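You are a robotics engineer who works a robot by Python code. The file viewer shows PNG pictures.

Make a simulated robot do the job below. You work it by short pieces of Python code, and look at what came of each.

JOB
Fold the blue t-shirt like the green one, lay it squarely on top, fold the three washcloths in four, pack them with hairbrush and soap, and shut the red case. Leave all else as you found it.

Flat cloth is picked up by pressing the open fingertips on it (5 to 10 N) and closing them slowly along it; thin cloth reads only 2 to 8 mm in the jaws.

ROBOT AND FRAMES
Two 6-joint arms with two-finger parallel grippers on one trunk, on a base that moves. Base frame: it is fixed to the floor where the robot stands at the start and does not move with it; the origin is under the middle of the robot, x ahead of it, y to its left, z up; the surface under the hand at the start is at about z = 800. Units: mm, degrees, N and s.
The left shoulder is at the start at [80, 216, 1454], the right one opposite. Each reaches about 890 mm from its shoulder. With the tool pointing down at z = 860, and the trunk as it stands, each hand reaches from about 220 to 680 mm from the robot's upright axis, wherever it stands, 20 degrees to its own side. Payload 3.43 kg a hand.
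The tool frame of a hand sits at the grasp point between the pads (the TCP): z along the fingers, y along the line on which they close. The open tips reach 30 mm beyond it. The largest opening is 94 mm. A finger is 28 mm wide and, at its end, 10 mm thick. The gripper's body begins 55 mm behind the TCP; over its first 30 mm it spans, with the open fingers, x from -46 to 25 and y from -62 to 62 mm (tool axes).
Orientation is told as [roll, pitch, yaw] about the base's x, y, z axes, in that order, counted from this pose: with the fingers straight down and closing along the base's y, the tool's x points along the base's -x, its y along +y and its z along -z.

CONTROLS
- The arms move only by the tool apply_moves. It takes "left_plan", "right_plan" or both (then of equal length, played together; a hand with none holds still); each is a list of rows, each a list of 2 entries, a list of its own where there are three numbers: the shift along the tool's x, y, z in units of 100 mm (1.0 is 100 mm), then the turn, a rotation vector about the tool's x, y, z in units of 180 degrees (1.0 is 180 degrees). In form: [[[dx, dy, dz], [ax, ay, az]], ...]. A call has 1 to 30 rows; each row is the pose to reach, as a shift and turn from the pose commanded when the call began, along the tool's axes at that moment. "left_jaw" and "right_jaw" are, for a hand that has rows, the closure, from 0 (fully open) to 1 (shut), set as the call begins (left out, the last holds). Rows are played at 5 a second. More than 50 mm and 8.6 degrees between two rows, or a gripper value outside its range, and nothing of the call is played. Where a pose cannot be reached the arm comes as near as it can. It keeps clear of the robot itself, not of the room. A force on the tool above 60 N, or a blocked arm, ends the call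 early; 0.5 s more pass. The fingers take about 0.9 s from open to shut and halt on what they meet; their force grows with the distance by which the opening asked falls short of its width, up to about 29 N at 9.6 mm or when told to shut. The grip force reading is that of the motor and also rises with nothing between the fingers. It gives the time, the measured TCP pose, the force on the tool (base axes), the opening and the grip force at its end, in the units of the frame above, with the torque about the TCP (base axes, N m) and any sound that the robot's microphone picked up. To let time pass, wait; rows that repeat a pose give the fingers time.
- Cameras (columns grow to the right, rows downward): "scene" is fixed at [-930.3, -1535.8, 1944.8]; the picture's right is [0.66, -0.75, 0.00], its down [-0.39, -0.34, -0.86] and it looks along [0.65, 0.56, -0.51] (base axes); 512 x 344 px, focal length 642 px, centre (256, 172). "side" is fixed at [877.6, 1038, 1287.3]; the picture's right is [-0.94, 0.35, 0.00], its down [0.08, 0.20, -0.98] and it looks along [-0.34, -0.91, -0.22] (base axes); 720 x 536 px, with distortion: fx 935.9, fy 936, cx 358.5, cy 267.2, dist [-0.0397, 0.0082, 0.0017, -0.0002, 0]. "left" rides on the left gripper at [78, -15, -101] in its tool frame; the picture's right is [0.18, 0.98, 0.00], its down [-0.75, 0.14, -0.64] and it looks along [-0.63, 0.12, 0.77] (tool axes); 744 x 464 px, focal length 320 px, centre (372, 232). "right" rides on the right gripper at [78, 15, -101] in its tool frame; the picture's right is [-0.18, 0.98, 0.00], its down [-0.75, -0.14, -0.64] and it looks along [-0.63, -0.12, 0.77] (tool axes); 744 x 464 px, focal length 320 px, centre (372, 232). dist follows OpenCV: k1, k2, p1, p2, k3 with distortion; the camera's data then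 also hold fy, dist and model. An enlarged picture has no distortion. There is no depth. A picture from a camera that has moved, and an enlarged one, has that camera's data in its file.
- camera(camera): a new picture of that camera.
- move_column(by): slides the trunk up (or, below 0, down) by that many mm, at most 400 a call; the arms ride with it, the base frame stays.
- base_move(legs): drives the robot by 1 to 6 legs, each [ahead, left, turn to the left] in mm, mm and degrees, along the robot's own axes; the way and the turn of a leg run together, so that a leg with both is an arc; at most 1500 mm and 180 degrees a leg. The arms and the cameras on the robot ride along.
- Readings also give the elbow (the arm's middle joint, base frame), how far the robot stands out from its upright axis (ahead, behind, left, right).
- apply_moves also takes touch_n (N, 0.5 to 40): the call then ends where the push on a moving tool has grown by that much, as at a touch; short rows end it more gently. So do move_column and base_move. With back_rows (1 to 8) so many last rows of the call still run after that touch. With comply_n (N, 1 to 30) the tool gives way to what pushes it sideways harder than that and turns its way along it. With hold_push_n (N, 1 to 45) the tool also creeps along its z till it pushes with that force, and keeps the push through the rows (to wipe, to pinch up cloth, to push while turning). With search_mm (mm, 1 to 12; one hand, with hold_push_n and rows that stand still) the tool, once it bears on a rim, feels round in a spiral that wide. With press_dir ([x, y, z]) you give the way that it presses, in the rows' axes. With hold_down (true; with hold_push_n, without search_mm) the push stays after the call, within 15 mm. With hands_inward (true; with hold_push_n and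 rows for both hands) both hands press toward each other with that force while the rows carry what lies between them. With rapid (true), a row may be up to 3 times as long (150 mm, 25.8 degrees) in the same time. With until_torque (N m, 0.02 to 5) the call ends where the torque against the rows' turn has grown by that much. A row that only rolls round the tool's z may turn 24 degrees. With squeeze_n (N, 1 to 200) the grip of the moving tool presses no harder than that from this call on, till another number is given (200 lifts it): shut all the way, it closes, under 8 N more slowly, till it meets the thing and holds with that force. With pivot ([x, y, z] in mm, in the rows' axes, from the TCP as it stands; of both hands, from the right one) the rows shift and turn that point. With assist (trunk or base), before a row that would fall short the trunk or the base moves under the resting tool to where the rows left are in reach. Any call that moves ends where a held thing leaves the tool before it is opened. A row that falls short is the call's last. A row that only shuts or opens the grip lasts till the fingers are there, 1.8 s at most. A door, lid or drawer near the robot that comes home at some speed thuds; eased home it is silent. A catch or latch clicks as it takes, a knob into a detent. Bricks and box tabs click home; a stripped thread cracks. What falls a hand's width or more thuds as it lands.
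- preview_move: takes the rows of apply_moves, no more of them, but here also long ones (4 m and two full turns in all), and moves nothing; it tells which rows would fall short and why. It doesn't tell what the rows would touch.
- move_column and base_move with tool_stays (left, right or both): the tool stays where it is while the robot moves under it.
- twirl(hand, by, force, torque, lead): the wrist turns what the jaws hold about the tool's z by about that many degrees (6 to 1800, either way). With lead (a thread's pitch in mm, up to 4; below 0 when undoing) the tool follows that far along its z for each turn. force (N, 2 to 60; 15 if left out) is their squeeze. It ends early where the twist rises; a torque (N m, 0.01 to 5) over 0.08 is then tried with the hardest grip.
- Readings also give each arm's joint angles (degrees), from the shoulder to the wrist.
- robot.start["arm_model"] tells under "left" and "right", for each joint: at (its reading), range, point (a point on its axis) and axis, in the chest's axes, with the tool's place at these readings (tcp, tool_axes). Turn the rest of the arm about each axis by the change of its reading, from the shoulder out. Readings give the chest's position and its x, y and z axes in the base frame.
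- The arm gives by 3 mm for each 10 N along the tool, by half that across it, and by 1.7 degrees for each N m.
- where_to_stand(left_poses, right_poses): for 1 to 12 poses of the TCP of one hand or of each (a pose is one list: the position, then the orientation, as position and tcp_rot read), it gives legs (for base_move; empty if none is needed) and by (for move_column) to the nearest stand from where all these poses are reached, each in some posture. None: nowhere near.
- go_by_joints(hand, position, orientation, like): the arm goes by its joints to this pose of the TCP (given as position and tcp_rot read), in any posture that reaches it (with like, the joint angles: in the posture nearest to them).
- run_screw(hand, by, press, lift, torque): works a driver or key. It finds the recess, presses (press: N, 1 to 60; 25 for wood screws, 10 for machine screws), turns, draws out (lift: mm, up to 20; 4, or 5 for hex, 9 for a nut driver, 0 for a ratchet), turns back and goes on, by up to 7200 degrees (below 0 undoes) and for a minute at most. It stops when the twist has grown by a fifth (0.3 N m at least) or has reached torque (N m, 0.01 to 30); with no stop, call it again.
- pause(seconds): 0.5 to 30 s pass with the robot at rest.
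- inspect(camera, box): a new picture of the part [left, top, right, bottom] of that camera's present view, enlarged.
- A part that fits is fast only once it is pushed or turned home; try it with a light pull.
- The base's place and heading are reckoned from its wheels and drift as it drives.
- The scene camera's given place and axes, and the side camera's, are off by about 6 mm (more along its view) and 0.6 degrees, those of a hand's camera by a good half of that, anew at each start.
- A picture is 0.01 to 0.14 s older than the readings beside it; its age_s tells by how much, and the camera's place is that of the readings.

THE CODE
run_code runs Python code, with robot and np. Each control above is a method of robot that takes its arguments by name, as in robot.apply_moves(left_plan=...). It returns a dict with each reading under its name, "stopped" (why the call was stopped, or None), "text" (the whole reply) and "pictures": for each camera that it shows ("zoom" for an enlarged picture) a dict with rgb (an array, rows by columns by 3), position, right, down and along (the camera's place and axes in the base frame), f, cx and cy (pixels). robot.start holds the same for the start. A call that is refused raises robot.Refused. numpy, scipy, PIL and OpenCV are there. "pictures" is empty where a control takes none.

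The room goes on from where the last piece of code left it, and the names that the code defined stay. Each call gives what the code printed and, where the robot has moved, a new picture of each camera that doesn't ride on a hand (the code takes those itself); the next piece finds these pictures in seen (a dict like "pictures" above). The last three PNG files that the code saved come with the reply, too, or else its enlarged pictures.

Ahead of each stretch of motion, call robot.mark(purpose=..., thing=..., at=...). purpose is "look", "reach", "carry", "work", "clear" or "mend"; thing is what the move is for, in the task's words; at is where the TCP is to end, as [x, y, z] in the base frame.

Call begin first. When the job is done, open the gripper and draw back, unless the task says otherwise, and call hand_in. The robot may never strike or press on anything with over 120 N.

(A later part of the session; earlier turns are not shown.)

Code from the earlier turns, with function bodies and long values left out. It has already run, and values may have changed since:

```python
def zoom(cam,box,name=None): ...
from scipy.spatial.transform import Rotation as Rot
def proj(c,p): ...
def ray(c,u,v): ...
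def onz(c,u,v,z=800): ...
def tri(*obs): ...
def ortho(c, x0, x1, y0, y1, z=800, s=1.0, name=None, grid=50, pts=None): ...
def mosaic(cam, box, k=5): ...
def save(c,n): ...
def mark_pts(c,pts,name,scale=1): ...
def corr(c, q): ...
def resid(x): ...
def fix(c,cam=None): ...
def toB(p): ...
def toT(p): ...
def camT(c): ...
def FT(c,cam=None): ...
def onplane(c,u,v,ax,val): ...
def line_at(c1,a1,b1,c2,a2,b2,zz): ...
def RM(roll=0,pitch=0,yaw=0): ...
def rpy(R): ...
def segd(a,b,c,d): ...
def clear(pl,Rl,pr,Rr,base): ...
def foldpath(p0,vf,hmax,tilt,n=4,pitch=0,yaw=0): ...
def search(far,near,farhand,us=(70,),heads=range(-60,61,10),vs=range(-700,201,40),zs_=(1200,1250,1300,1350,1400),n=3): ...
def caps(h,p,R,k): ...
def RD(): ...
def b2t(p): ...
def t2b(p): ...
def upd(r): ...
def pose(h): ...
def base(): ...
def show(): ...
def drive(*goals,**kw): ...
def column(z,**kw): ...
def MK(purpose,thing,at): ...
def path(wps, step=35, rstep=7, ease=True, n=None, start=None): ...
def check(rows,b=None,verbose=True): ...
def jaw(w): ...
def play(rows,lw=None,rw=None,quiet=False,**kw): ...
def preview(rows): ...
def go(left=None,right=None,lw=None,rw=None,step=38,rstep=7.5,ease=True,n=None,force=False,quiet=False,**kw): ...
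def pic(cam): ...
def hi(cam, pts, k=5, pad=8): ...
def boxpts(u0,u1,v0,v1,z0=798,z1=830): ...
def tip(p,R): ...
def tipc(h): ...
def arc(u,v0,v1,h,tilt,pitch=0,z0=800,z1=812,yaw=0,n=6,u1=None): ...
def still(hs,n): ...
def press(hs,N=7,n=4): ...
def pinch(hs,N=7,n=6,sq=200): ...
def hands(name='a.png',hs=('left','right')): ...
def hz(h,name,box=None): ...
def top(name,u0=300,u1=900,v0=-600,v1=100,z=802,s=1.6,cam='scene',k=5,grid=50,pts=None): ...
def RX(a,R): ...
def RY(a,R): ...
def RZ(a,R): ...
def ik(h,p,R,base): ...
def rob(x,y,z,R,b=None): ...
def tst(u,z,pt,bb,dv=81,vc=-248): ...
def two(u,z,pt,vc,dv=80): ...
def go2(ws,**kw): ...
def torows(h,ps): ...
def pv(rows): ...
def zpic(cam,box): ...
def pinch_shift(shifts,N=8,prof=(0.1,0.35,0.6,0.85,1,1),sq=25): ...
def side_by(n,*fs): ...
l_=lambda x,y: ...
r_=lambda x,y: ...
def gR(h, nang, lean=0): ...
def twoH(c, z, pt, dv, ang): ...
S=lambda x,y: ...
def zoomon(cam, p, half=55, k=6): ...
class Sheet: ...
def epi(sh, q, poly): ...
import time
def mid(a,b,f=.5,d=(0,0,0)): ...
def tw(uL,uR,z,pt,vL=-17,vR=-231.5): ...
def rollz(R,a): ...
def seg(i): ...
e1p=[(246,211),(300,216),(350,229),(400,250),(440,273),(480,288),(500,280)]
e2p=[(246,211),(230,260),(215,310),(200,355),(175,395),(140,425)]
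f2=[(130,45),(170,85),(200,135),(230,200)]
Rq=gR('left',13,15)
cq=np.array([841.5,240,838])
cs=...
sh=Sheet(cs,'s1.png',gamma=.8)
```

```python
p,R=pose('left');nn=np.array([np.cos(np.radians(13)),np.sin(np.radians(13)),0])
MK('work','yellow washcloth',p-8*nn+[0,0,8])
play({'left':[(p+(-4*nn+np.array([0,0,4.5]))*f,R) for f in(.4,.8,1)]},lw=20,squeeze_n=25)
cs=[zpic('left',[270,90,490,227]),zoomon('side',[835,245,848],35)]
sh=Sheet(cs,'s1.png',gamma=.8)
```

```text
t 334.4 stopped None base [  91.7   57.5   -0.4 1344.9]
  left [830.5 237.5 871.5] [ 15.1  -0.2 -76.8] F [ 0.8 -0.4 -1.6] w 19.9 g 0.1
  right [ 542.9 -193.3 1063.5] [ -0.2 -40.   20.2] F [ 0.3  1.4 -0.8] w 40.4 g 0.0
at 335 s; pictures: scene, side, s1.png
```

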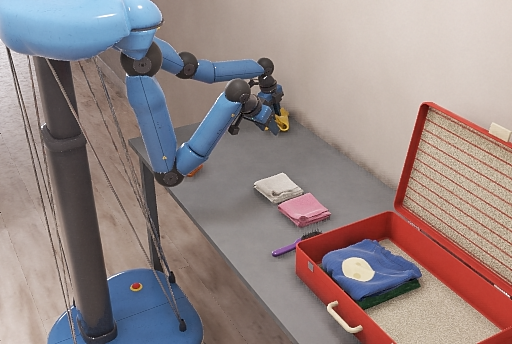

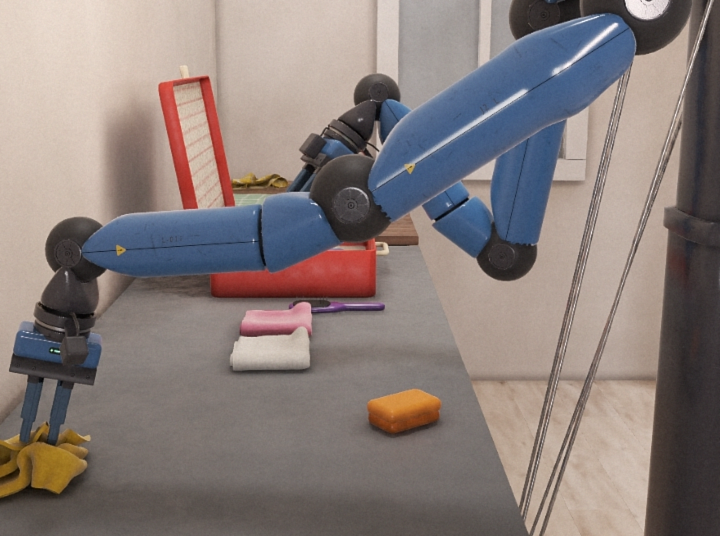

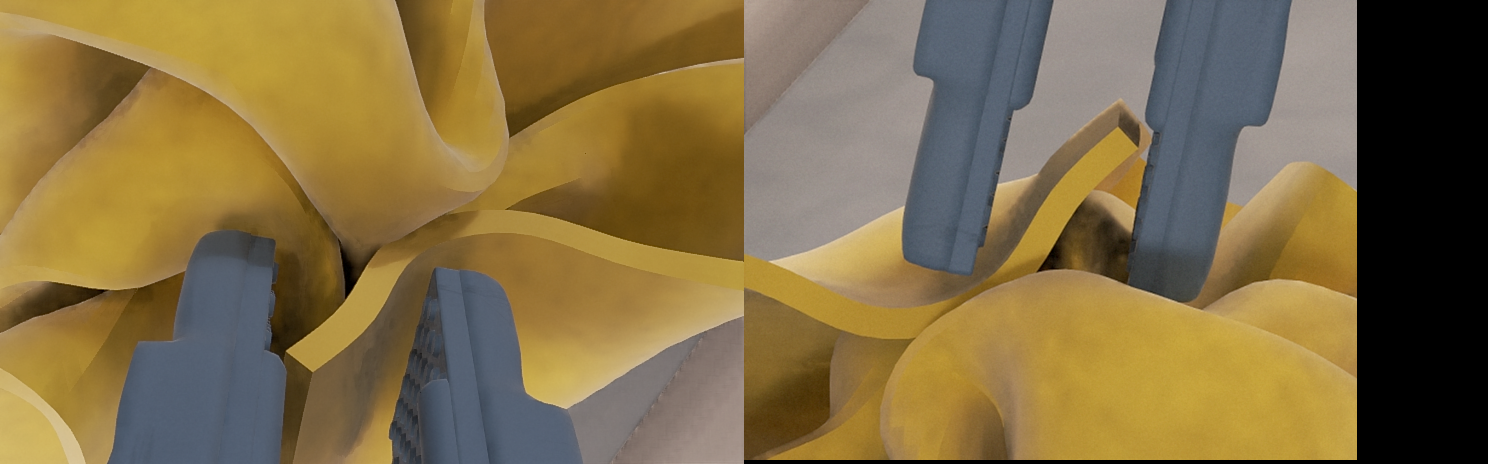

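```python
p,R=pose('left')
play({'left':[(p+(1*nn+np.array([0,0,5]))*f,R) for f in(.5,1,1,1)]},lw=0,squeeze_n=200)
cs=[zpic('left',[270,90,490,227]),zoomon('side',[835,245,852],35)]
sh=Sheet(cs,'s1.png',gamma=.8)
```

```text
t 335.4 stopped None base [  91.7   57.5   -0.4 1344.9]
  left [830.8 237.5 876.2] [ 15.   -0.1 -76.8] F [ 1.  -1.1 -1.6] w 7.9 g 18.0
  right [ 542.9 -193.3 1063.4] [ -0.2 -39.9  20.2] F [ 0.1  1.3 -0.8] w 40.4 g 0.0
at 336 s; pictures: scene, side, s1.png
```

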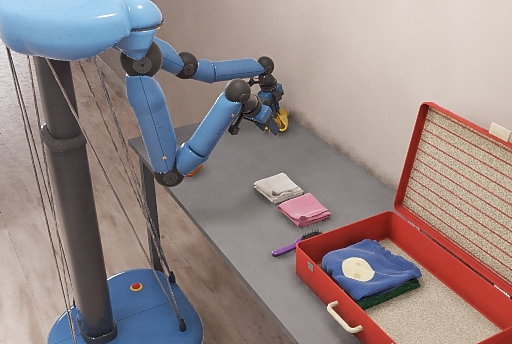

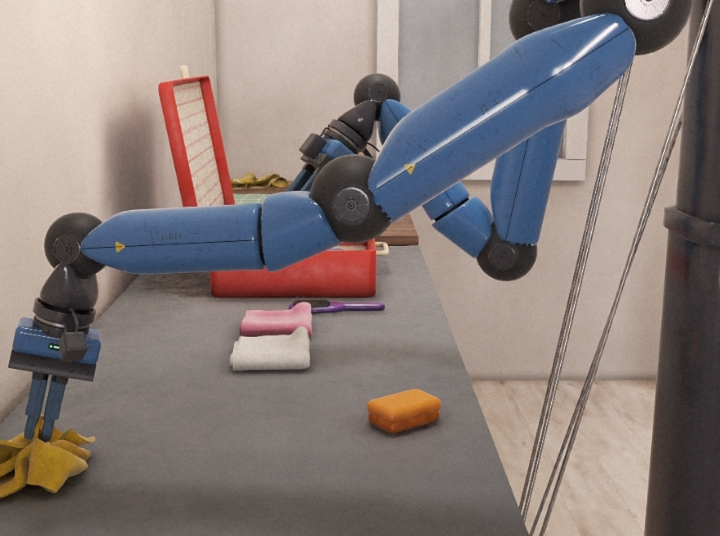

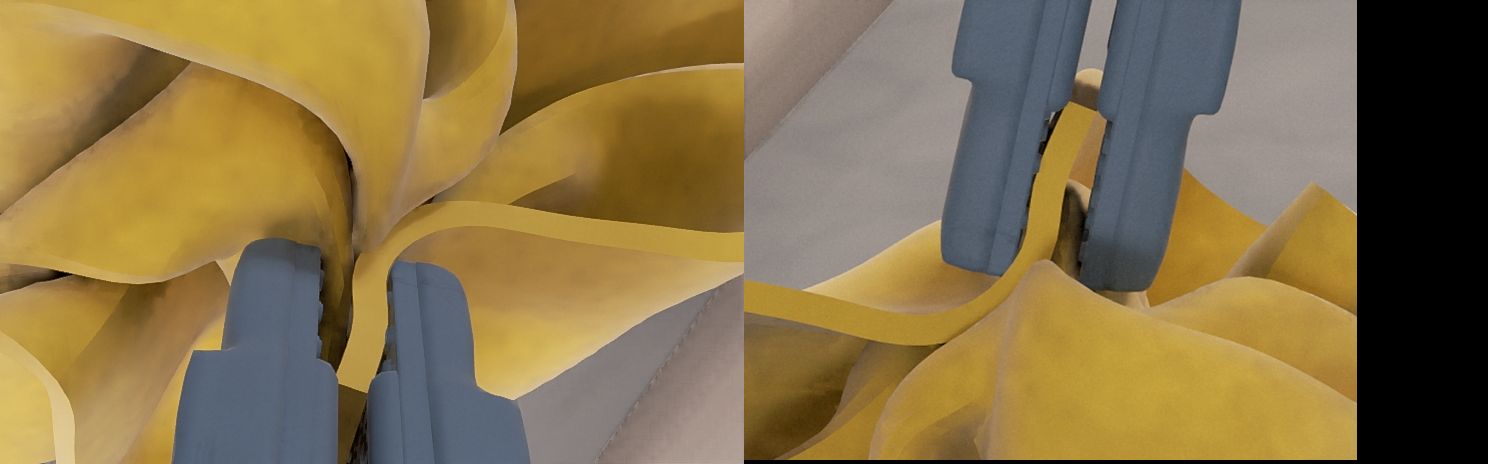

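```python
Rh=gR('left',10,52)
MK('carry','yellow washcloth',tip([700,110,1225],Rh)[0])
go(left=[tip([828,235,950],gR('left',13,24)),tip([785,195,1065],gR('left',12,40)),tip([700,110,1140],Rh)],step=34)
column(1430);time.sleep(2)
cs=[zoomon('scene',[700,100,1080],190),zoomon('side',[700,100,1080],190),pic('right'),pic('left')]
sh=Sheet(cs,'s1.png',gamma=.9)
```

```text
rows 12 clear 217 reach 654 elbow z 1037 bad [] 
t 338.5 stopped None base [  91.7   57.5   -0.4 1344.9]
  left [ 675.8  105.3 1158.3] [ 51.9   0.  -79.9] F [-1.3 -0.6 -2. ] w 7.2 g 14.6
  right [ 542.9 -193.3 1063.5] [ -0.2 -40.   20.2] F [ 0.5  1.2 -0.6] w 40.4 g 0.1
t 340.2 stopped None base [  91.7   57.5   -0.4 1429.9]
  left [ 676.1  105.7 1242.7] [ 52.4   0.1 -79.9] F [-1.8  0.4 -2.2] w 7.2 g 14.9
  right [ 542.8 -192.9 1148. ] [ -0.2 -40.   20.2] F [-0.2 -0.7 -0.2] w 40.4 g 0.1
at 341 s; pictures: scene, side, s1.png
```

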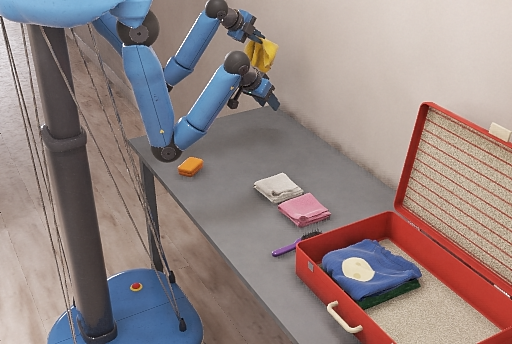

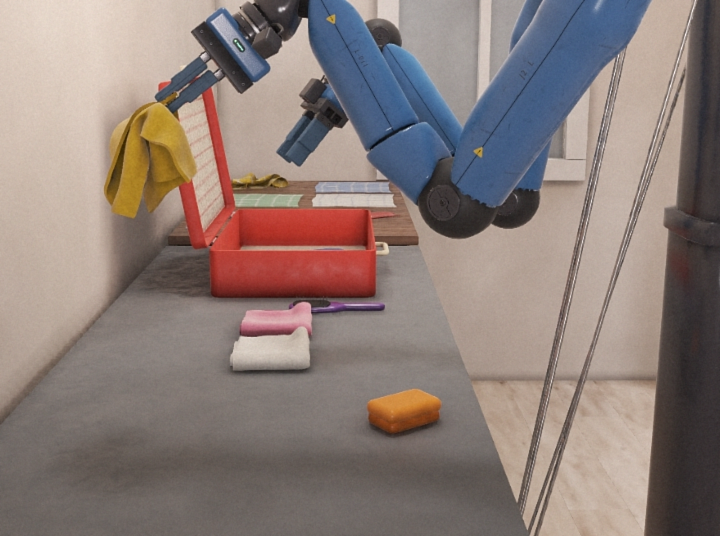

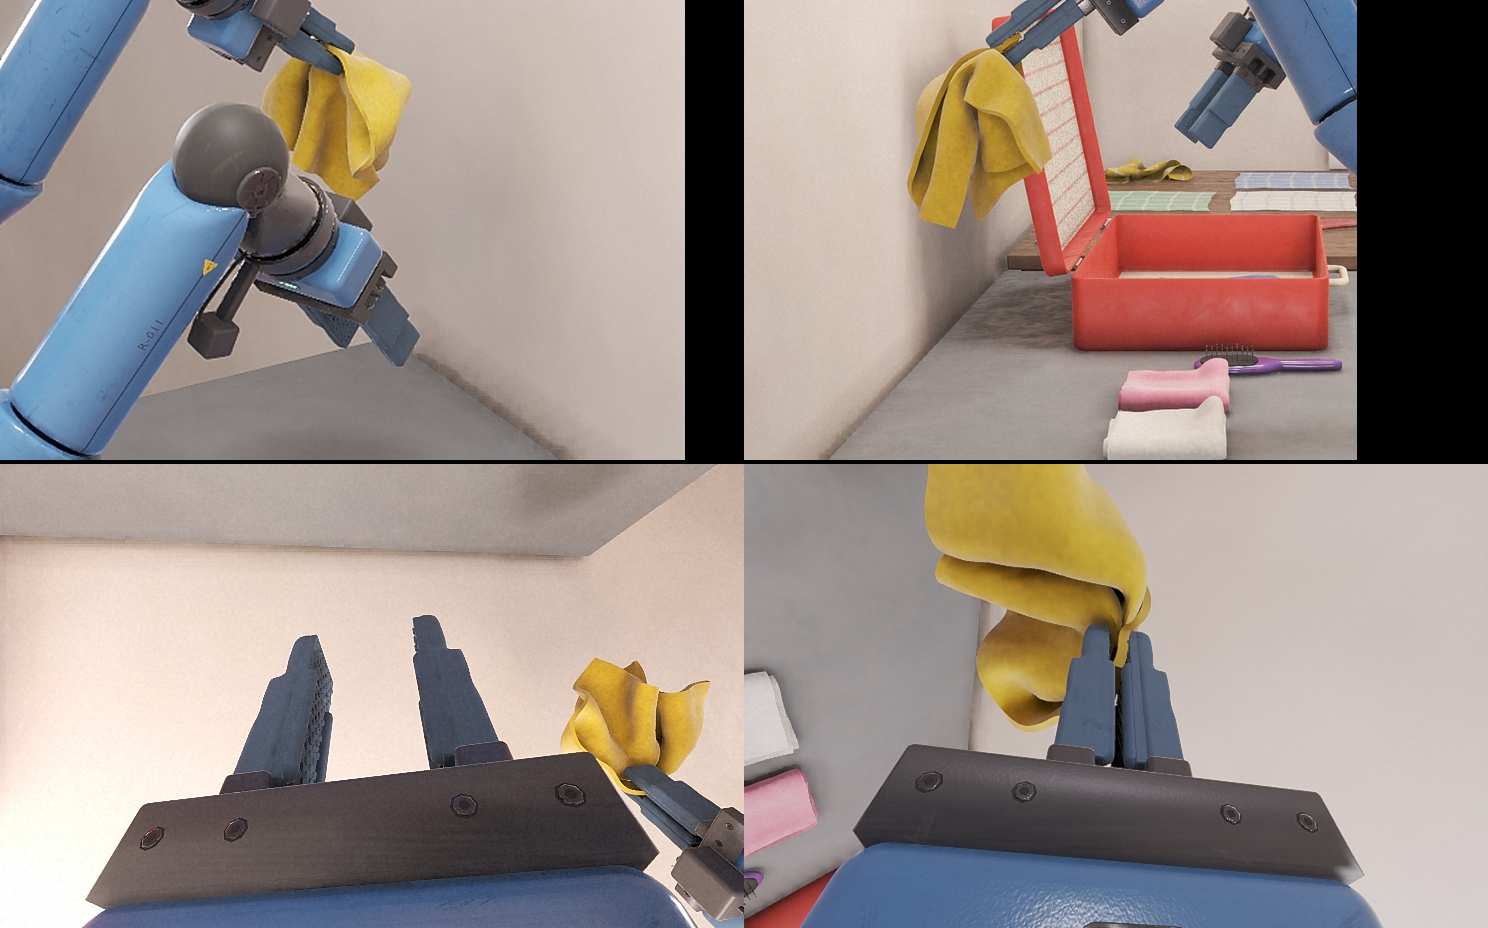

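```python
cs=[zoomon('scene',[720,100,1150],95),zoomon('side',[720,100,1150],95),zpic('right',[520,170,744,350]),zpic('left',[140,0,560,290])]
sh=Sheet(cs,'s1.png',gamma=.8)
```

```text
at 341 s; pictures: s1.png
```

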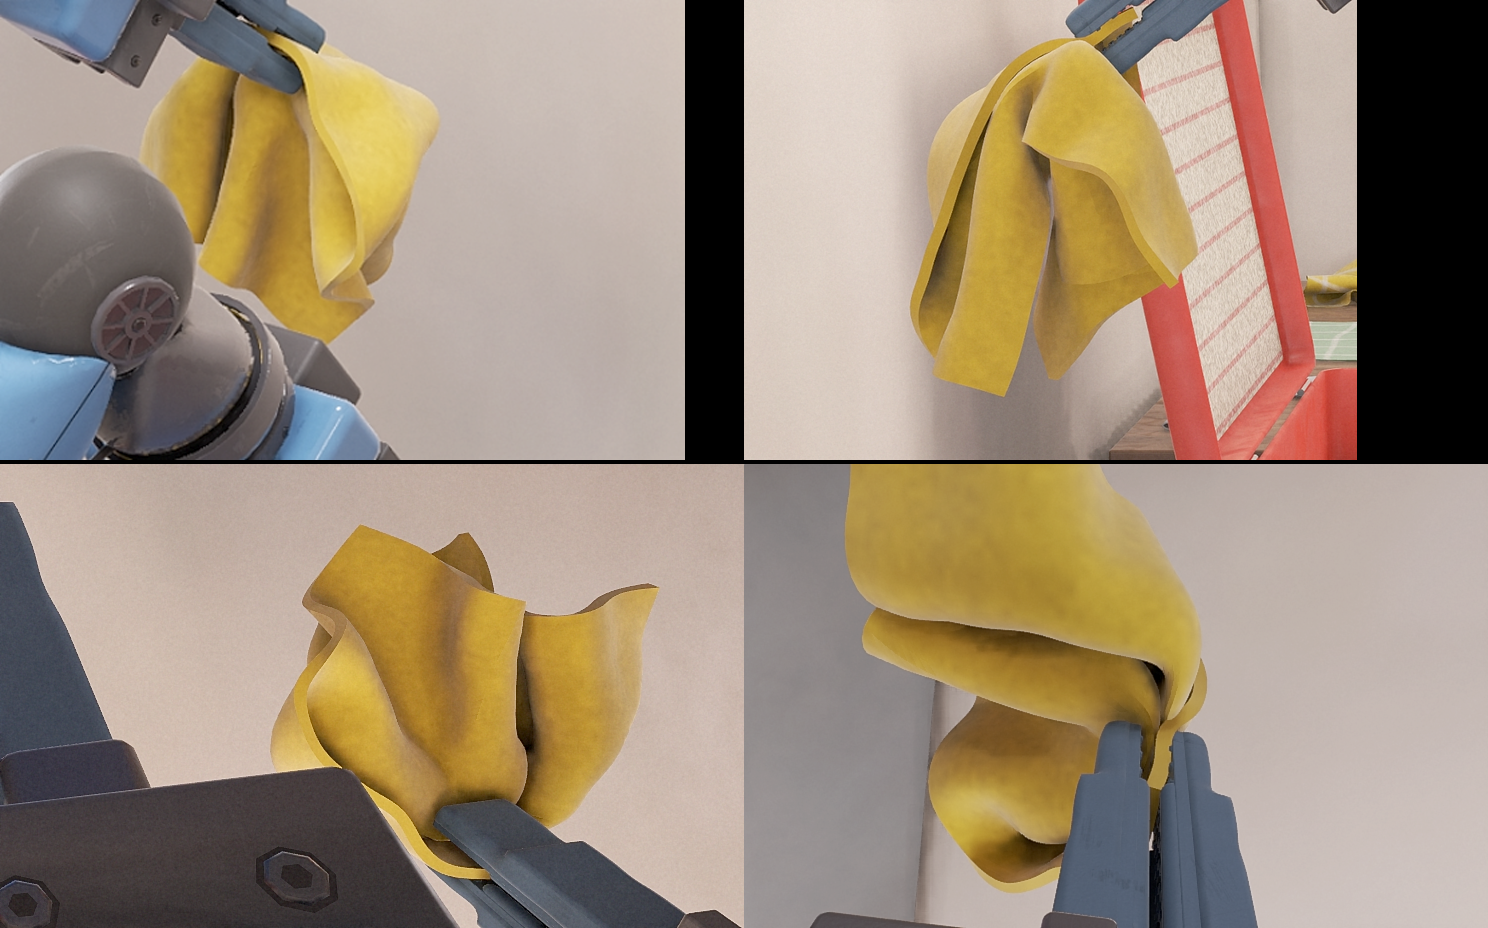

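```python
print('Y2',sh.tri((360,527),(1056,379),(332,341)))
print('Y3',sh.tri((657,587),(1175,285)));print('Y4',sh.tri((467,533),(1004,395)))
print('Y2->Y1',sh.tri((305,598),(373,303)), sh.curve((1038,335),[(360,527),(330,565),(305,598)]))
eB=[(360,527),(400,540),(440,558),(480,585),(522,603)]
for q in [(300,335),(270,313),(240,292),(203,280)]: print('B',q,sh.curve(q,eB))
for q in [(1080,352),(1100,325),(1140,295)]: print('Bs',q,sh.curve(q,eB))
p,R=pose('left');print(p+30*R[:,2])
```

```text
Y2 (array([ 720.2,  117.5, 1093.8]), [2.7, 2.6, 4.8])
Y3 (array([ 657.7,  182.7, 1140.1]), [0.5, 0.5])
Y4 (array([ 723.7,  186.4, 1097.8]), [0.1, 0.1])
Y2->Y1 (array([ 727.2,   89. , 1121.6]), [1.1, 1.1]) (array([ 726.8,  106.6, 1108.7]), [0.0, 0.0])
B (300, 335) (array([ 713.2,  123.3, 1098.2]), [0.1, 0.1])
B (270, 313) (array([ 701.2,  127.3, 1108.8]), [0.1, 0.1])
B (240, 292) (array([ 685.1,  123.6, 1122.4]), [0.1, 0.1])
B (203, 280) (array([ 659. ,  106.9, 1138. ]), [0.1, 0.1])
Bs (1080, 352) (array([ 705.8,  127.6, 1105.1]), [0.0, 0.0])
Bs (1100, 325) (array([ 696.2,  134. , 1117. ]), [0.1, 0.1])
Bs (1140, 295) (array([ 681.4,  125. , 1127.8]), [0.0, 0.0])
[ 699.45987523  109.92376564 1224.39567296]
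at 341 s; pictures: none, as the robot has not moved
```

```python
pl,Rl=pose('left');tl=pl+30*Rl[:,2];Y2=np.array([720,117,1094.])
for da,t1,pt in [(-50,[585,130,1265],-120),(-60,[585,130,1265],-120),(-70,[600,140,1265],-120)]:
    t1=np.array(t1,float);A1=t1+Rot.from_euler('z',da,degrees=True).apply(Y2-tl)
    yw=136+da;Rg=RM(0,pt,yw)
    pre=A1-35*Rg[:,2]-13*Rg[:,0];fin=A1+27*Rg[:,2]-13*Rg[:,0]
    rows=path({'left':[tip((tl+t1)/2,RZ(da/2,Rl)),tip(t1,RZ(da,Rl)),tip(t1,RZ(da,Rl))],'right':[tip([590,-40,1085],RM(0,-78,(20+yw)/2+8)),tip(pre,Rg),tip(fin,Rg)]},30,7)
    print(da,A1.round(),pre.round(),end=' ');check(rows);print(pv({h:r[:30] for h,r in rows.items()}))
```

```text
-50 [ 604.  119. 1135.] [ 601.   82. 1128.] rows 18 clear 83 reach 590 elbow z 1066 bad [(11, 'left', ['q4', 'q6'], array([ -12.,   20.,  145.,  -13., -113.,  -94.])), (12, 'left', ['q4', 'q6'], array([ -10.,   20.,  146.,  -18., -115.,  -95.]))] [(17, 'left', ['q4', 'q6'], array([  -5.,   21.,  146.,  -31., -117.,  -98.]))]
left hand would fall short: row 14, 15, 16, 17, 18 (row 14: joint 3, 5 at its end (1 is at the shoulder); short by 6.0 mm and 2.0 degrees; the last pose is in reach with the trunk moved by 50.0 mm; with assist the robot looks for a place from which the rows are in reach)
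False
-60 [ 601.  116. 1135.] [ 592.   80. 1128.] rows 18 clear 83 reach 561 elbow z 1066 bad [(11, 'left', ['q6'], array([  -7.,   21.,  144.,  -24., -114.,  -98.])), (12, 'left', ['q6'], array([  -4.,   21.,  144.,  -30., -115.,  -99.]))] [(17, 'left', ['q6'], array([   0.,   23.,  142.,  -43., -117., -103.]))]
left hand would fall short: row 14, 15, 16, 17, 18 (row 14: joint 5 at its end (1 is at the shoulder); short by 5.0 mm and 2.0 degrees; the last pose is in reach with the trunk moved by 50.0 mm; with assist the robot looks for a place from which the rows are in reach)
False
-70 [ 614.  123. 1135.] [ 599.   89. 1128.] rows 17 clear 83 reach 547 elbow z 1066 bad [(11, 'left', ['q6'], array([   1.,   24.,  138.,  -40., -115., -105.])), (12, 'left', ['q6'], array([   3.,   25.,  137.,  -47., -116., -107.]))] [(16, 'left', ['q6'], array([   5.,   26.,  134.,  -54., -117., -110.]))]
left hand would fall short: row 14, 15, 16, 17 (row 14: joint 5 at its end (1 is at the shoulder); short by 5.0 mm and 5.0 degrees; the last pose is in reach with the trunk moved by 50.0 mm; with assist the robot looks for a place from which the rows are in reach)
False
at 341 s; pictures: scene, side
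```

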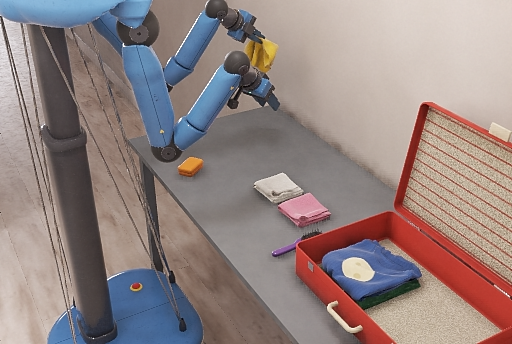

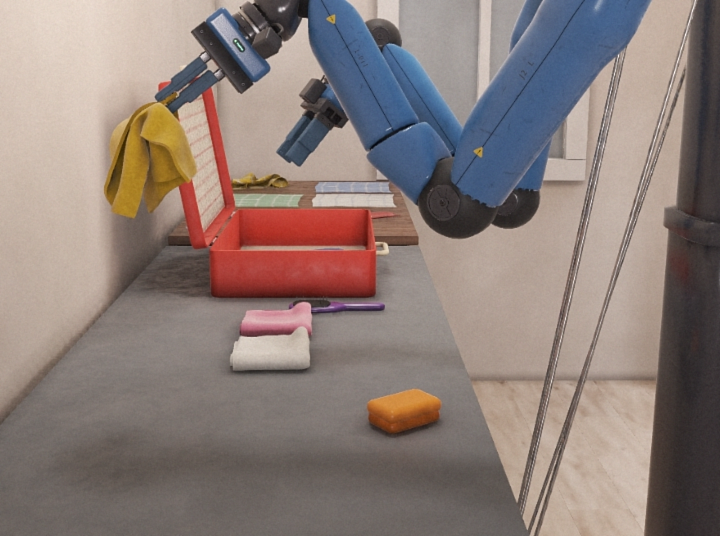

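```python
for da,t1,pt in [(-55,[635,100,1222],-118),(-62,[640,100,1222],-118),(-68,[650,90,1222],-118)]:
    t1=np.array(t1,float);A1=t1+Rot.from_euler('z',da,degrees=True).apply(Y2-tl)
    yw=136+da;Rg=RM(0,pt,yw)
    pre=A1-35*Rg[:,2]-13*Rg[:,0];fin=A1+27*Rg[:,2]-13*Rg[:,0]
    rows=path({'left':[tip((tl+t1)/2,RZ(da/2,Rl)),tip(t1,RZ(da,Rl)),tip(t1,RZ(da,Rl))],'right':[tip([620,-40,1070],RM(0,-78,(20+yw)/2+12)),tip(pre,Rg),tip(fin,Rg)]},30,7)
    print(da,A1.round(),pre.round(),end=' ');check(rows);print(pv({h:r[:30] for h,r in rows.items()}))
    print([ik('right',*r,base())['q'].round().tolist() for r in rows['right'][::4]],ik('left',*rows['left'][-1],base())['q'].round())
```

```text
-55 [ 653.   87. 1092.] [ 647.   51. 1087.] rows 18 clear 83 reach 634 elbow z 1066 bad [] 
every row is in reach
True
[[-17.0, -0.0, 142.0, 27.0, -105.0, 24.0], [-17.0, -5.0, 126.0, 51.0, -85.0, 46.0], [-13.0, 0.0, 105.0, 76.0, -80.0, 72.0], [-6.0, 9.0, 78.0, 104.0, -81.0, 94.0], [6.0, 19.0, 60.0, 121.0, -83.0, 108.0]] [  -7.   19.  134.  -30. -105. -107.]
-62 [ 656.   85. 1092.] [ 646.   50. 1087.] rows 17 clear 83 reach 618 elbow z 1066 bad [] 
every row is in reach
True
[[-17.0, -0.0, 142.0, 27.0, -105.0, 24.0], [-16.0, -6.0, 125.0, 51.0, -82.0, 47.0], [-12.0, -1.0, 104.0, 79.0, -75.0, 74.0], [-3.0, 7.0, 77.0, 111.0, -77.0, 100.0], [8.0, 15.0, 66.0, 123.0, -73.0, 110.0]] [  -4.   21.  130.  -37. -106. -112.]
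-68 [ 664.   74. 1092.] [ 650.   39. 1087.] rows 17 clear 83 reach 608 elbow z 1066 bad [] 
every row is in reach
True
[[-17.0, -0.0, 142.0, 27.0, -105.0, 24.0], [-15.0, -7.0, 126.0, 50.0, -80.0, 46.0], [-11.0, -3.0, 106.0, 78.0, -71.0, 74.0], [-3.0, 5.0, 80.0, 112.0, -72.0, 102.0], [8.0, 13.0, 69.0, 124.0, -68.0, 112.0]] [  -3.   24.  124.  -42. -106. -116.]
at 341 s; pictures: scene, side
```

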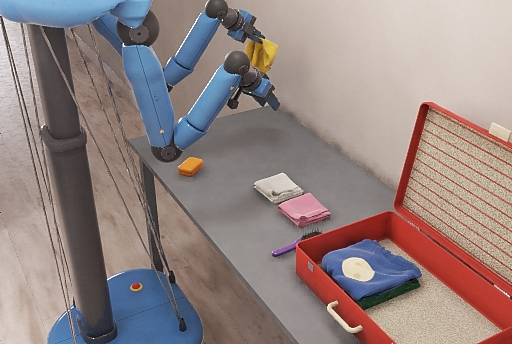

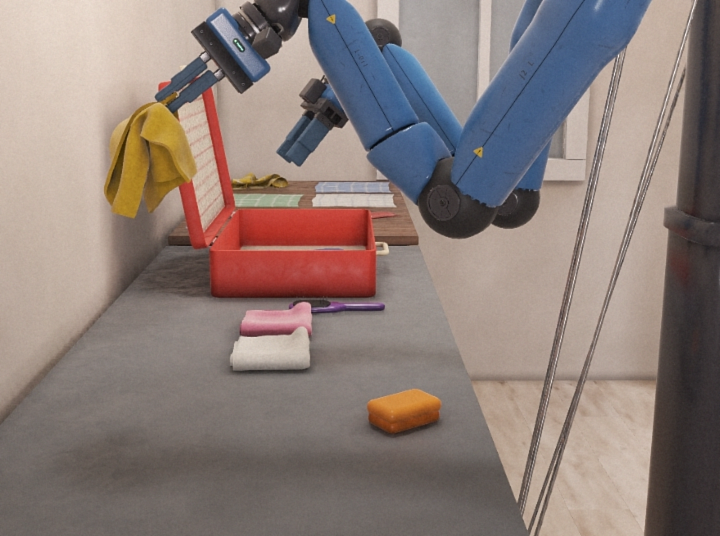

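```python
da=-62;t1=np.array([640,100,1222.]);A1=t1+Rot.from_euler('z',da,degrees=True).apply(Y2-tl)
yw=136+da;Rg=RM(0,-118,yw);pre=A1-42*Rg[:,2]-11*Rg[:,0]
MK('reach','yellow washcloth',tip(pre,Rg)[0])
go(left=[tip((tl+t1)/2,RZ(da/2,Rl)),tip(t1,RZ(da,Rl))],right=[tip([615,-50,1070],RM(0,-78,(20+yw)/2+12)),tip(pre,Rg)],step=30,rstep=6.5)
time.sleep(1.5)
cs=[zoomon('scene',A1+[0,0,20],70),zoomon('side',A1+[0,0,20],70),zpic('right',[220,20,540,220]),pic('left')]
sh=Sheet(cs,'s1.png',pts=tipc('right'),gamma=.8)
```

```text
rows 16 clear 133 reach 620 elbow z 1066 bad [] 
t 344.5 stopped None base [  91.8   57.6   -0.4 1429.8]
  left [ 625.5  118.6 1241.3] [  52.3   -0.2 -141.9] F [-0.8 -0.1 -1. ] w 7.0 g 14.8
  right [ 637.3   18.9 1068. ] [ 179.7  -62.  -106.1] F [ 2.9  0.1 -0.5] w 40.4 g 0.0
at 345 s; pictures: scene, side, s1.png
```

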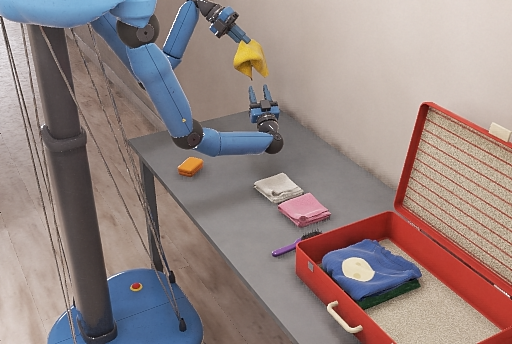

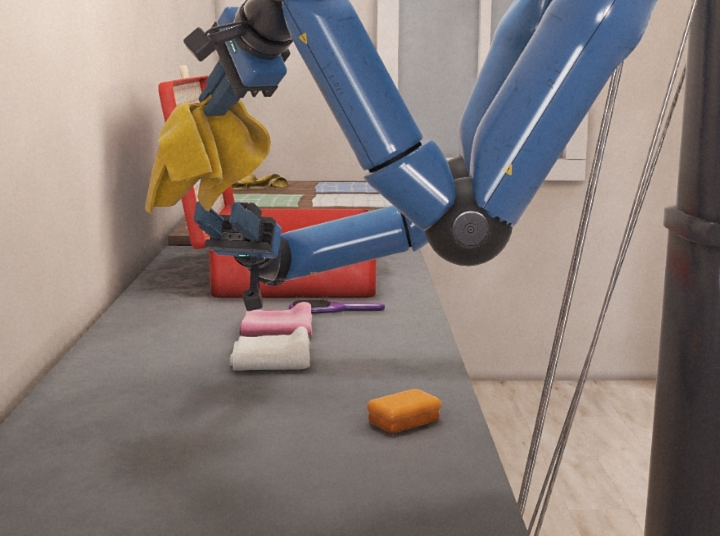

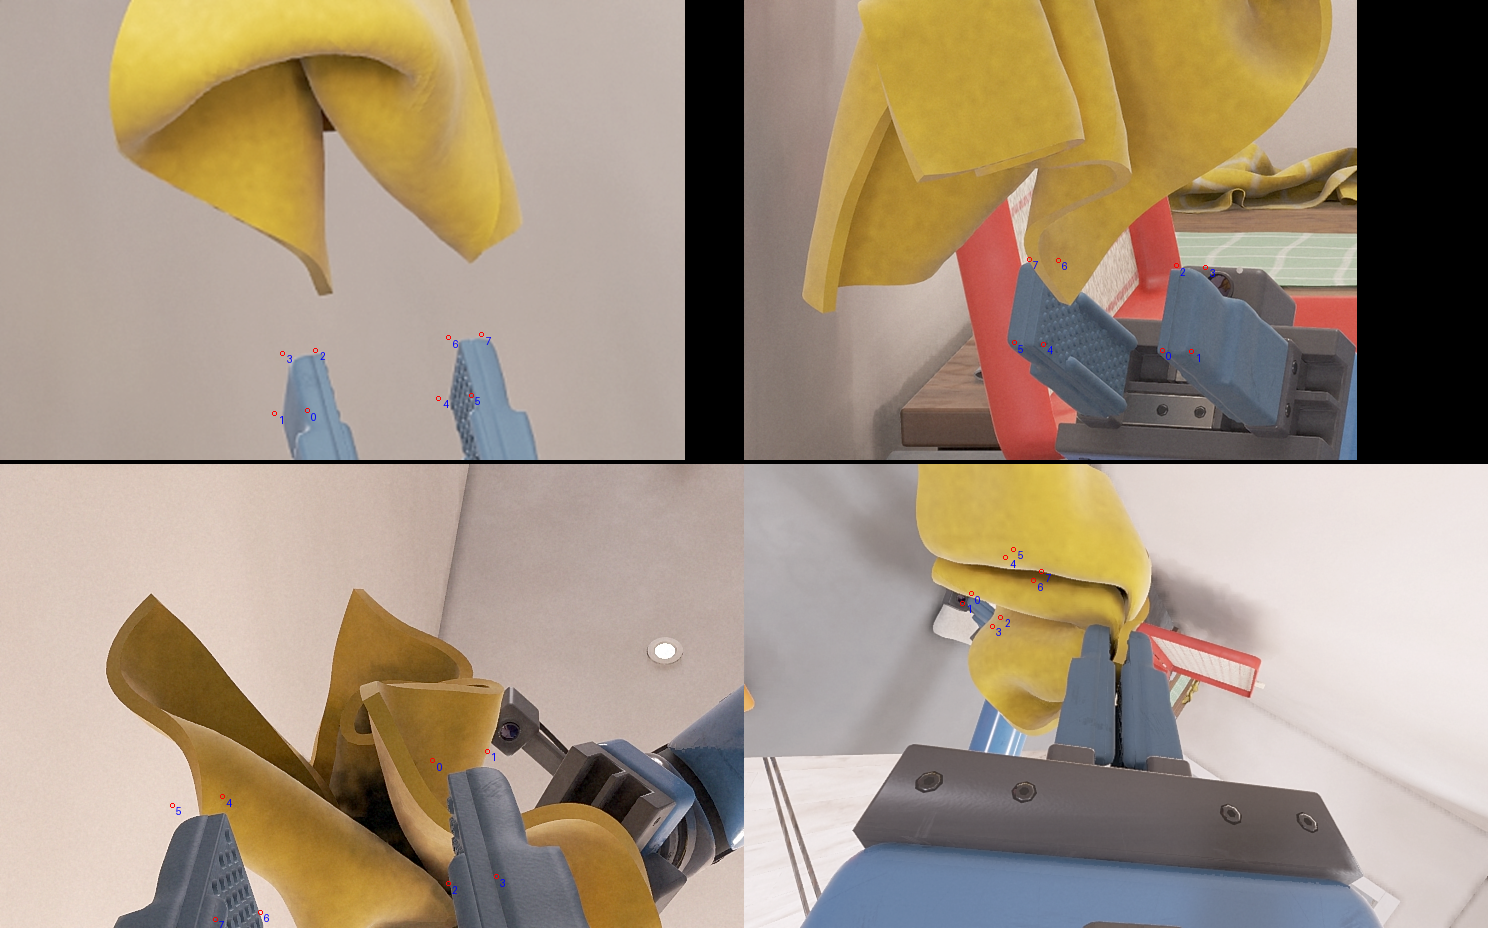

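```python
p,R=pose('right')
def T(r): return (r[0],r[1],(R.T@(r[0]-p)).round(1))
print('Y2',T(sh.tri((326,294),(1067,302),(372,695))),T(sh.tri((326,294),(1067,302))))
print('tip check',T(sh.tri((322,354),(1173,268))),T(sh.tri((462,340),(1032,265))))
eA=[(372,695),(385,740),(405,785),(445,835),(490,838),(530,820),(570,806),(610,815)]
for q in [(1090,275),(1112,247),(1160,205),(1220,165)]: print('A',q,T(sh.curve(q,eA)))
eAs=[(326,294),(305,260),(270,235),(220,207),(170,178),(120,152)]
for q in [(1090,275),(1112,247),(1160,205),(1220,165)]: print('As',q,T(sh.curve(q,eAs)))
eB=[(372,690),(400,687),(440,685),(480,683),(500,686)]
for q in [(1045,280),(1028,255),(1035,228),(1060,208),(1100,193),(1126,178)]: print('B',q,T(sh.curve(q,eB)))
eBs=[(330,290),(326,250),(324,200),(324,135)]
for q in [(1045,280),(1028,255),(1035,228),(1060,208)]: print('Bs',q,T(sh.curve(q,eBs)))
print('Y4',T(sh.tri((150,596),(822,310))), 'fold',T(sh.tri((472,261),(935,275))))
```

```text
Y2 (array([ 650.3,   88.3, 1091. ]), [1.1, 1.5, 2.4], array([12.7,  7.1, 72.9])) (array([ 651.7,   88.7, 1090.5]), [0.2, 0.2], array([13.5,  5.9, 73.3]))
tip check (array([ 624.8,   42.2, 1093.6]), [0.0, 0.0], array([-13.7,  18.6,  28.7])) (array([ 669.4,   35.1, 1092.4]), [1.3, 1.3], array([-10. , -26.2,  33.2]))
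A (1090, 275) (array([ 645.2,   83. , 1097.8]), [0.0, 0.0], array([ 3.6, 10.6, 70.3]))
A (1112, 247) (array([ 639.5,   74.8, 1105.1]), [0.1, 0.1], array([-7.2, 13.7, 65.3]))
A (1160, 205) (array([ 625.3,   68.2, 1117.2]), [0.1, 0.1], array([-22.7,  25.5,  61.9]))
A (1220, 165) (array([ 604.6,   85.9, 1131.9]), [0.0, 0.0], array([-30.4,  50.4,  78.6]))
As (1090, 275) (array([ 645.6,   80. , 1097.3]), [0.0, 0.0], array([ 2.8,  9.3, 67.6]))
As (1112, 247) (array([ 639.5,   74.2, 1105.1]), [0.0, 0.0], array([-7.5, 13.6, 64.8]))
As (1160, 205) (array([ 627.4,   50.8, 1114.8]), [0.0, 0.0], array([-28.2,  18.6,  46.5]))
As (1220, 165) (array([ 602.2,  108.3, 1134.8]), [0.0, 0.0], array([-23.2,  59. ,  98.3]))
B (1045, 280) (array([ 653.8,   98.8, 1100.1]), [3.0, 3.0], array([ 9.9,  6.8, 86.9]))
B (1028, 255) (array([ 657. ,  106.7, 1109.1]), [3.4, 3.4], array([ 5.9,  5.9, 98.6]))
B (1035, 228) (array([ 656.4,  111.4, 1116.6]), [0.6, 0.6], array([  1.3,   7.9, 106. ]))
B (1060, 208) (array([ 648.4,  118.3, 1123.3]), [0.0, 0.0], array([ -2.5,  17.5, 112.9]))
B (1100, 193) (array([ 635.7,  124.4, 1128.6]), [0.1, 0.1], array([ -6.1,  31.4, 117.4]))
B (1126, 178) (array([ 627.3,  129.6, 1133.7]), [0.1, 0.1], array([ -9.4,  41. , 122.1]))
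Bs (1045, 280) (array([ 656.8,   96.9, 1098.4]), [0.1, 0.1], array([10.9,  3.4, 85.2]))
Bs (1028, 255) (array([ 660.4,  104.5, 1107.1]), [0.1, 0.1], array([ 7.1,  2.1, 96.7]))
Bs (1035, 228) (array([ 658.5,  101.2, 1114.7]), [0.1, 0.1], array([-1.3,  3. , 97. ]))
Bs (1060, 208) (array([ 652.5,   90.5, 1119.4]), [0.0, 0.0], array([-11.1,   5.7,  88.6]))
Y4 (array([ 717.9,  121.8, 1094.6]), [1.6, 1.6], array([ 33.4, -48.3, 119.8])) fold (array([ 694.2,   74.7, 1096.9]), [0.7, 0.7], array([  7.1, -38.8,  75.1]))
at 345 s; pictures: none, as the robot has not moved
```

```python
R2=R@Rot.from_euler('yz',[-7,-12],degrees=True).as_matrix()
Cw=p+R@[13,6.5,73];pg=Cw-13*R2[:,0]-3*R2[:,2]+1.5*R2[:,1]
print((R.T@(pg-p)).round(1))
MK('reach','yellow washcloth',pg)
go(right=[(pg-36*R2[:,2],R2),(pg,R2)],step=18,rstep=6)
cs=[zoomon('scene',Cw+[0,0,15],45),zoomon('side',Cw+[0,0,15],45),zpic('right',[250,70,490,220])]
sh=Sheet(cs,'s1.png',gamma=.8)
```

```text
[ 1.  10.6 68.4]
rows 6 clear 83 reach 633 elbow z 1086 bad [] 
t 346.2 stopped None base [  91.7   57.5   -0.4 1429.8]
  left [ 625.7  118.7 1241.2] [  52.3   -0.3 -141.8] F [-1.3 -0.2 -0.8] w 7.0 g 14.9
  right [ 643.7   80.1 1099.1] [-162.4  -53.1 -126. ] F [ 2.2 -0.2 -3.7] w 40.4 g 0.0
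at 346 s; pictures: scene, side, s1.png
```

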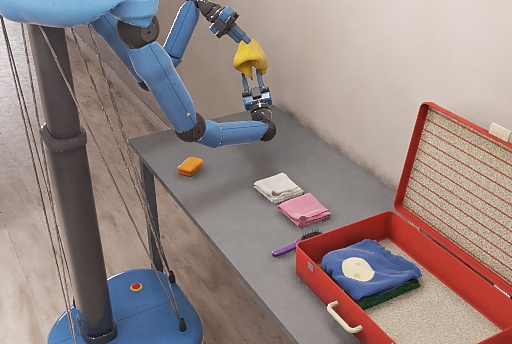

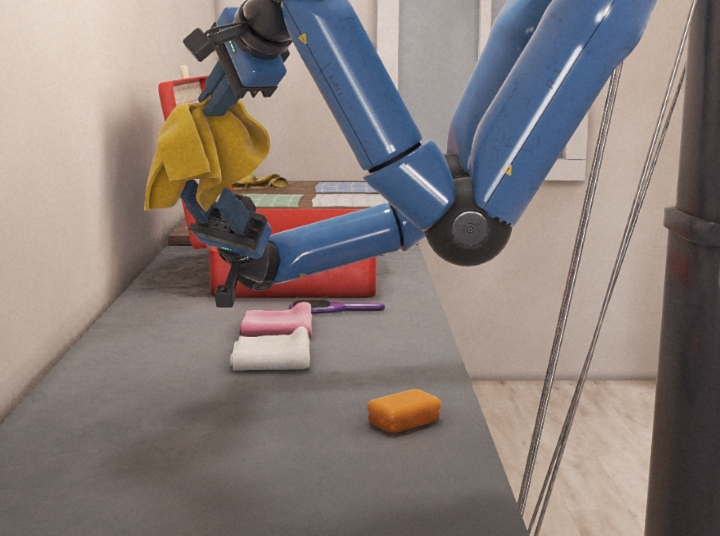

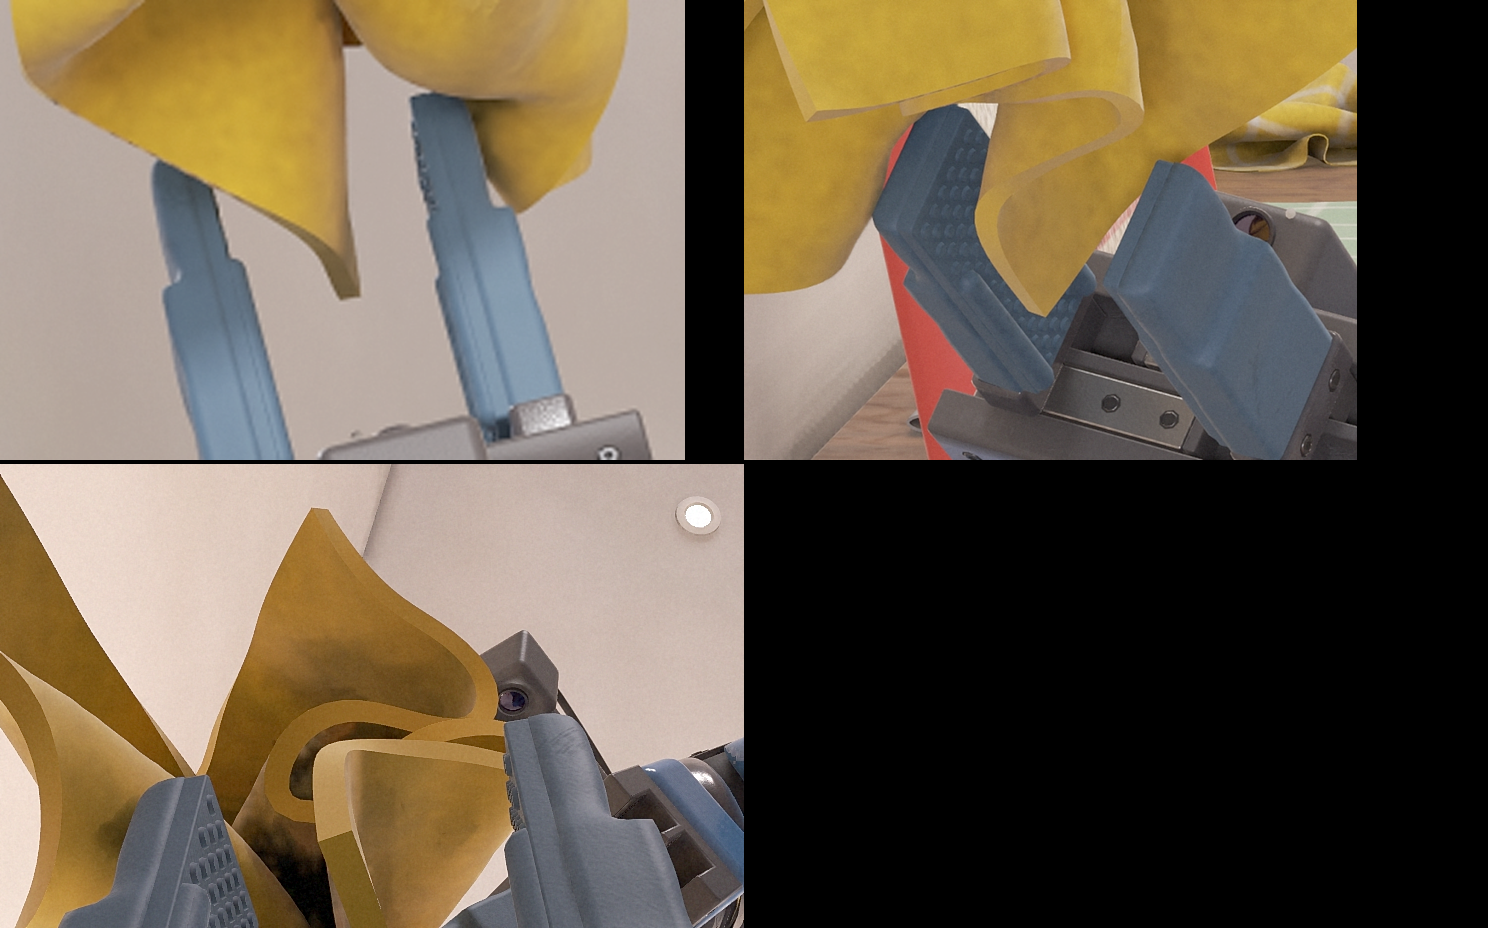

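```python
play(still(['right'],5),rw=0,squeeze_n=200)
cs=[zoomon('scene',Cw+[0,0,50],90),zoomon('side',Cw+[0,0,50],90),pic('right'),pic('left')]
sh=Sheet(cs,'s1.png',gamma=.8)
```

```text
t 348.0 stopped None base [  91.7   57.5   -0.4 1429.8]
  left [ 625.5  118.6 1241.3] [  52.3   -0.2 -141.8] F [-1.2 -0.2 -0.8] w 7.0 g 14.4
  right [ 643.8   79.9 1098.7] [-162.4  -53.2 -125.9] F [ 2.2 -0.  -3.1] w 7.0 g 29.1
at 349 s; pictures: scene, side, s1.png
```

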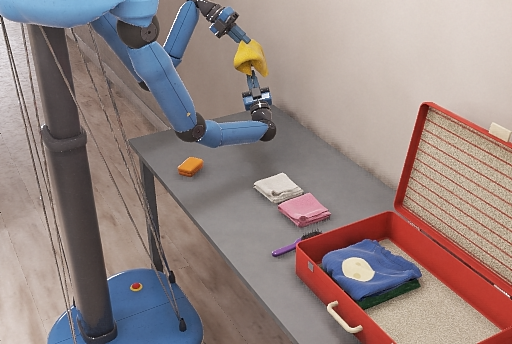

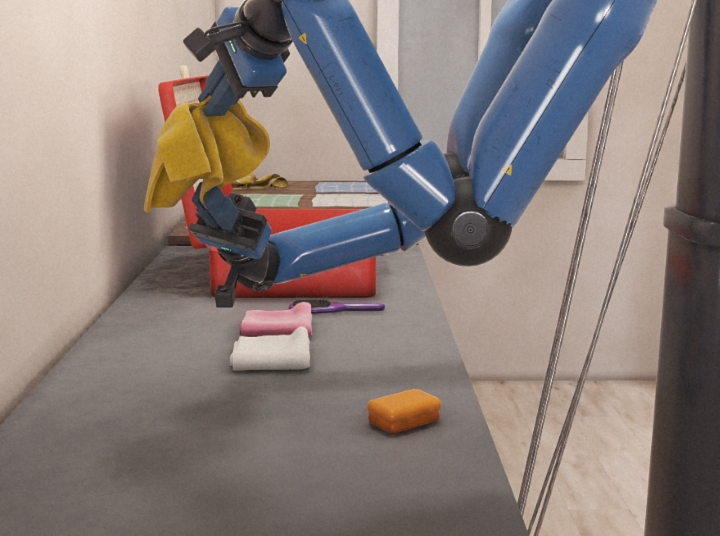

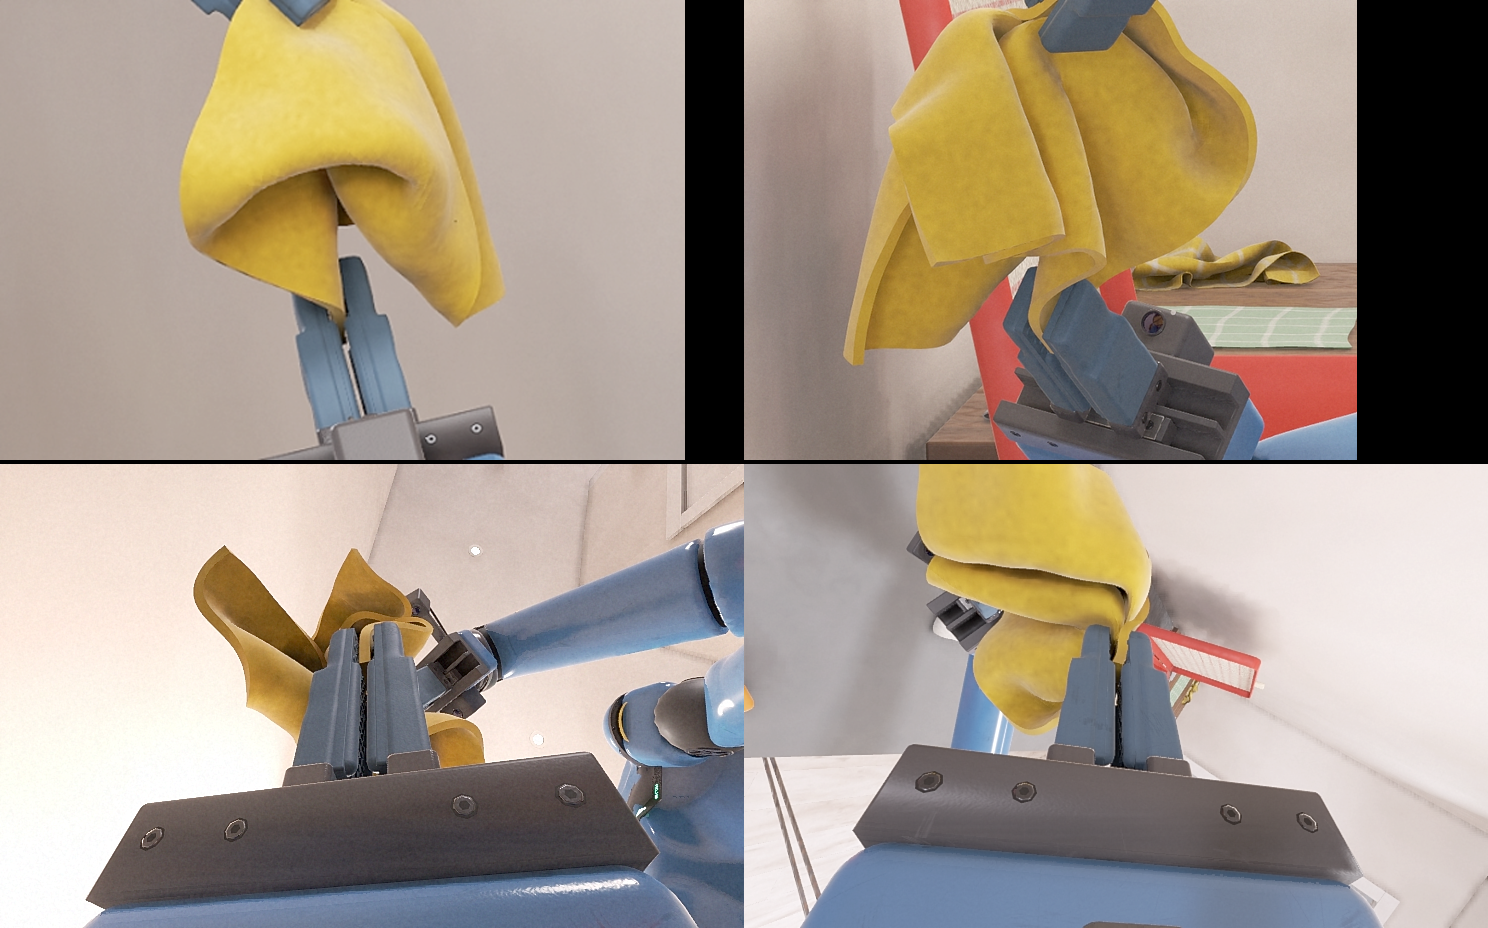

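```python
pl,Rl=pose('left');tl=pl+30*Rl[:,2];pr,Rr0=pose('right');tr=pr+30*Rr0[:,2];print(tl,tr,np.linalg.norm(tl-tr))
MK('mend','yellow washcloth',[585,165,1205])
play({'left':[(pl+np.array([-6,8,-3.])*f,Rl) for f in(.3,.65,1)]},lw=0,squeeze_n=5)
tl2=np.array([600,150,1188.]);tr2=tl2+142*np.array([.44,-.55,-.71])
go(left=[tip(tl2,RZ(4,Rl))],right=[tip(tr2,RM(0,-100,66))],step=14,rstep=5)
cs=[zoomon('scene',[635,110,1110],130),zoomon('side',[635,110,1110],130),pic('right'),pic('left')]
sh=Sheet(cs,'s1.png',gamma=.8)
```

```text
[ 640.15658391   99.8710605  1222.95430056] [ 649.89426673  103.7385822  1115.82951112] 107.63596380737566
t 349.9 stopped None base [  91.7   57.5   -0.4 1429.8]
  left [ 619.5  127.  1238.1] [  52.3   -0.2 -141.8] F [-1.1 -0.9 -1.1] w 7.0 g 14.8
  right [ 643.8   80.  1098.8] [-162.4  -53.1 -126. ] F [ 2.2  0.1 -3.3] w 7.0 g 29.2
rows 7 clear 85 reach 621 elbow z 1075 bad [] 
t 351.9 stopped None base [  91.7   57.5   -0.4 1429.8]
  left [ 584.7  166.9 1205.5] [  52.3   -0.3 -138.2] F [ 1.4 -4.9 -3.8] w 7.0 g 14.5
  right [ 650.7   45.7 1083.2] [-179.2  -80.2 -114.6] F [0.4 4.7 2.5] w 7.0 g 28.8
at 353 s; pictures: scene, side, s1.png
```

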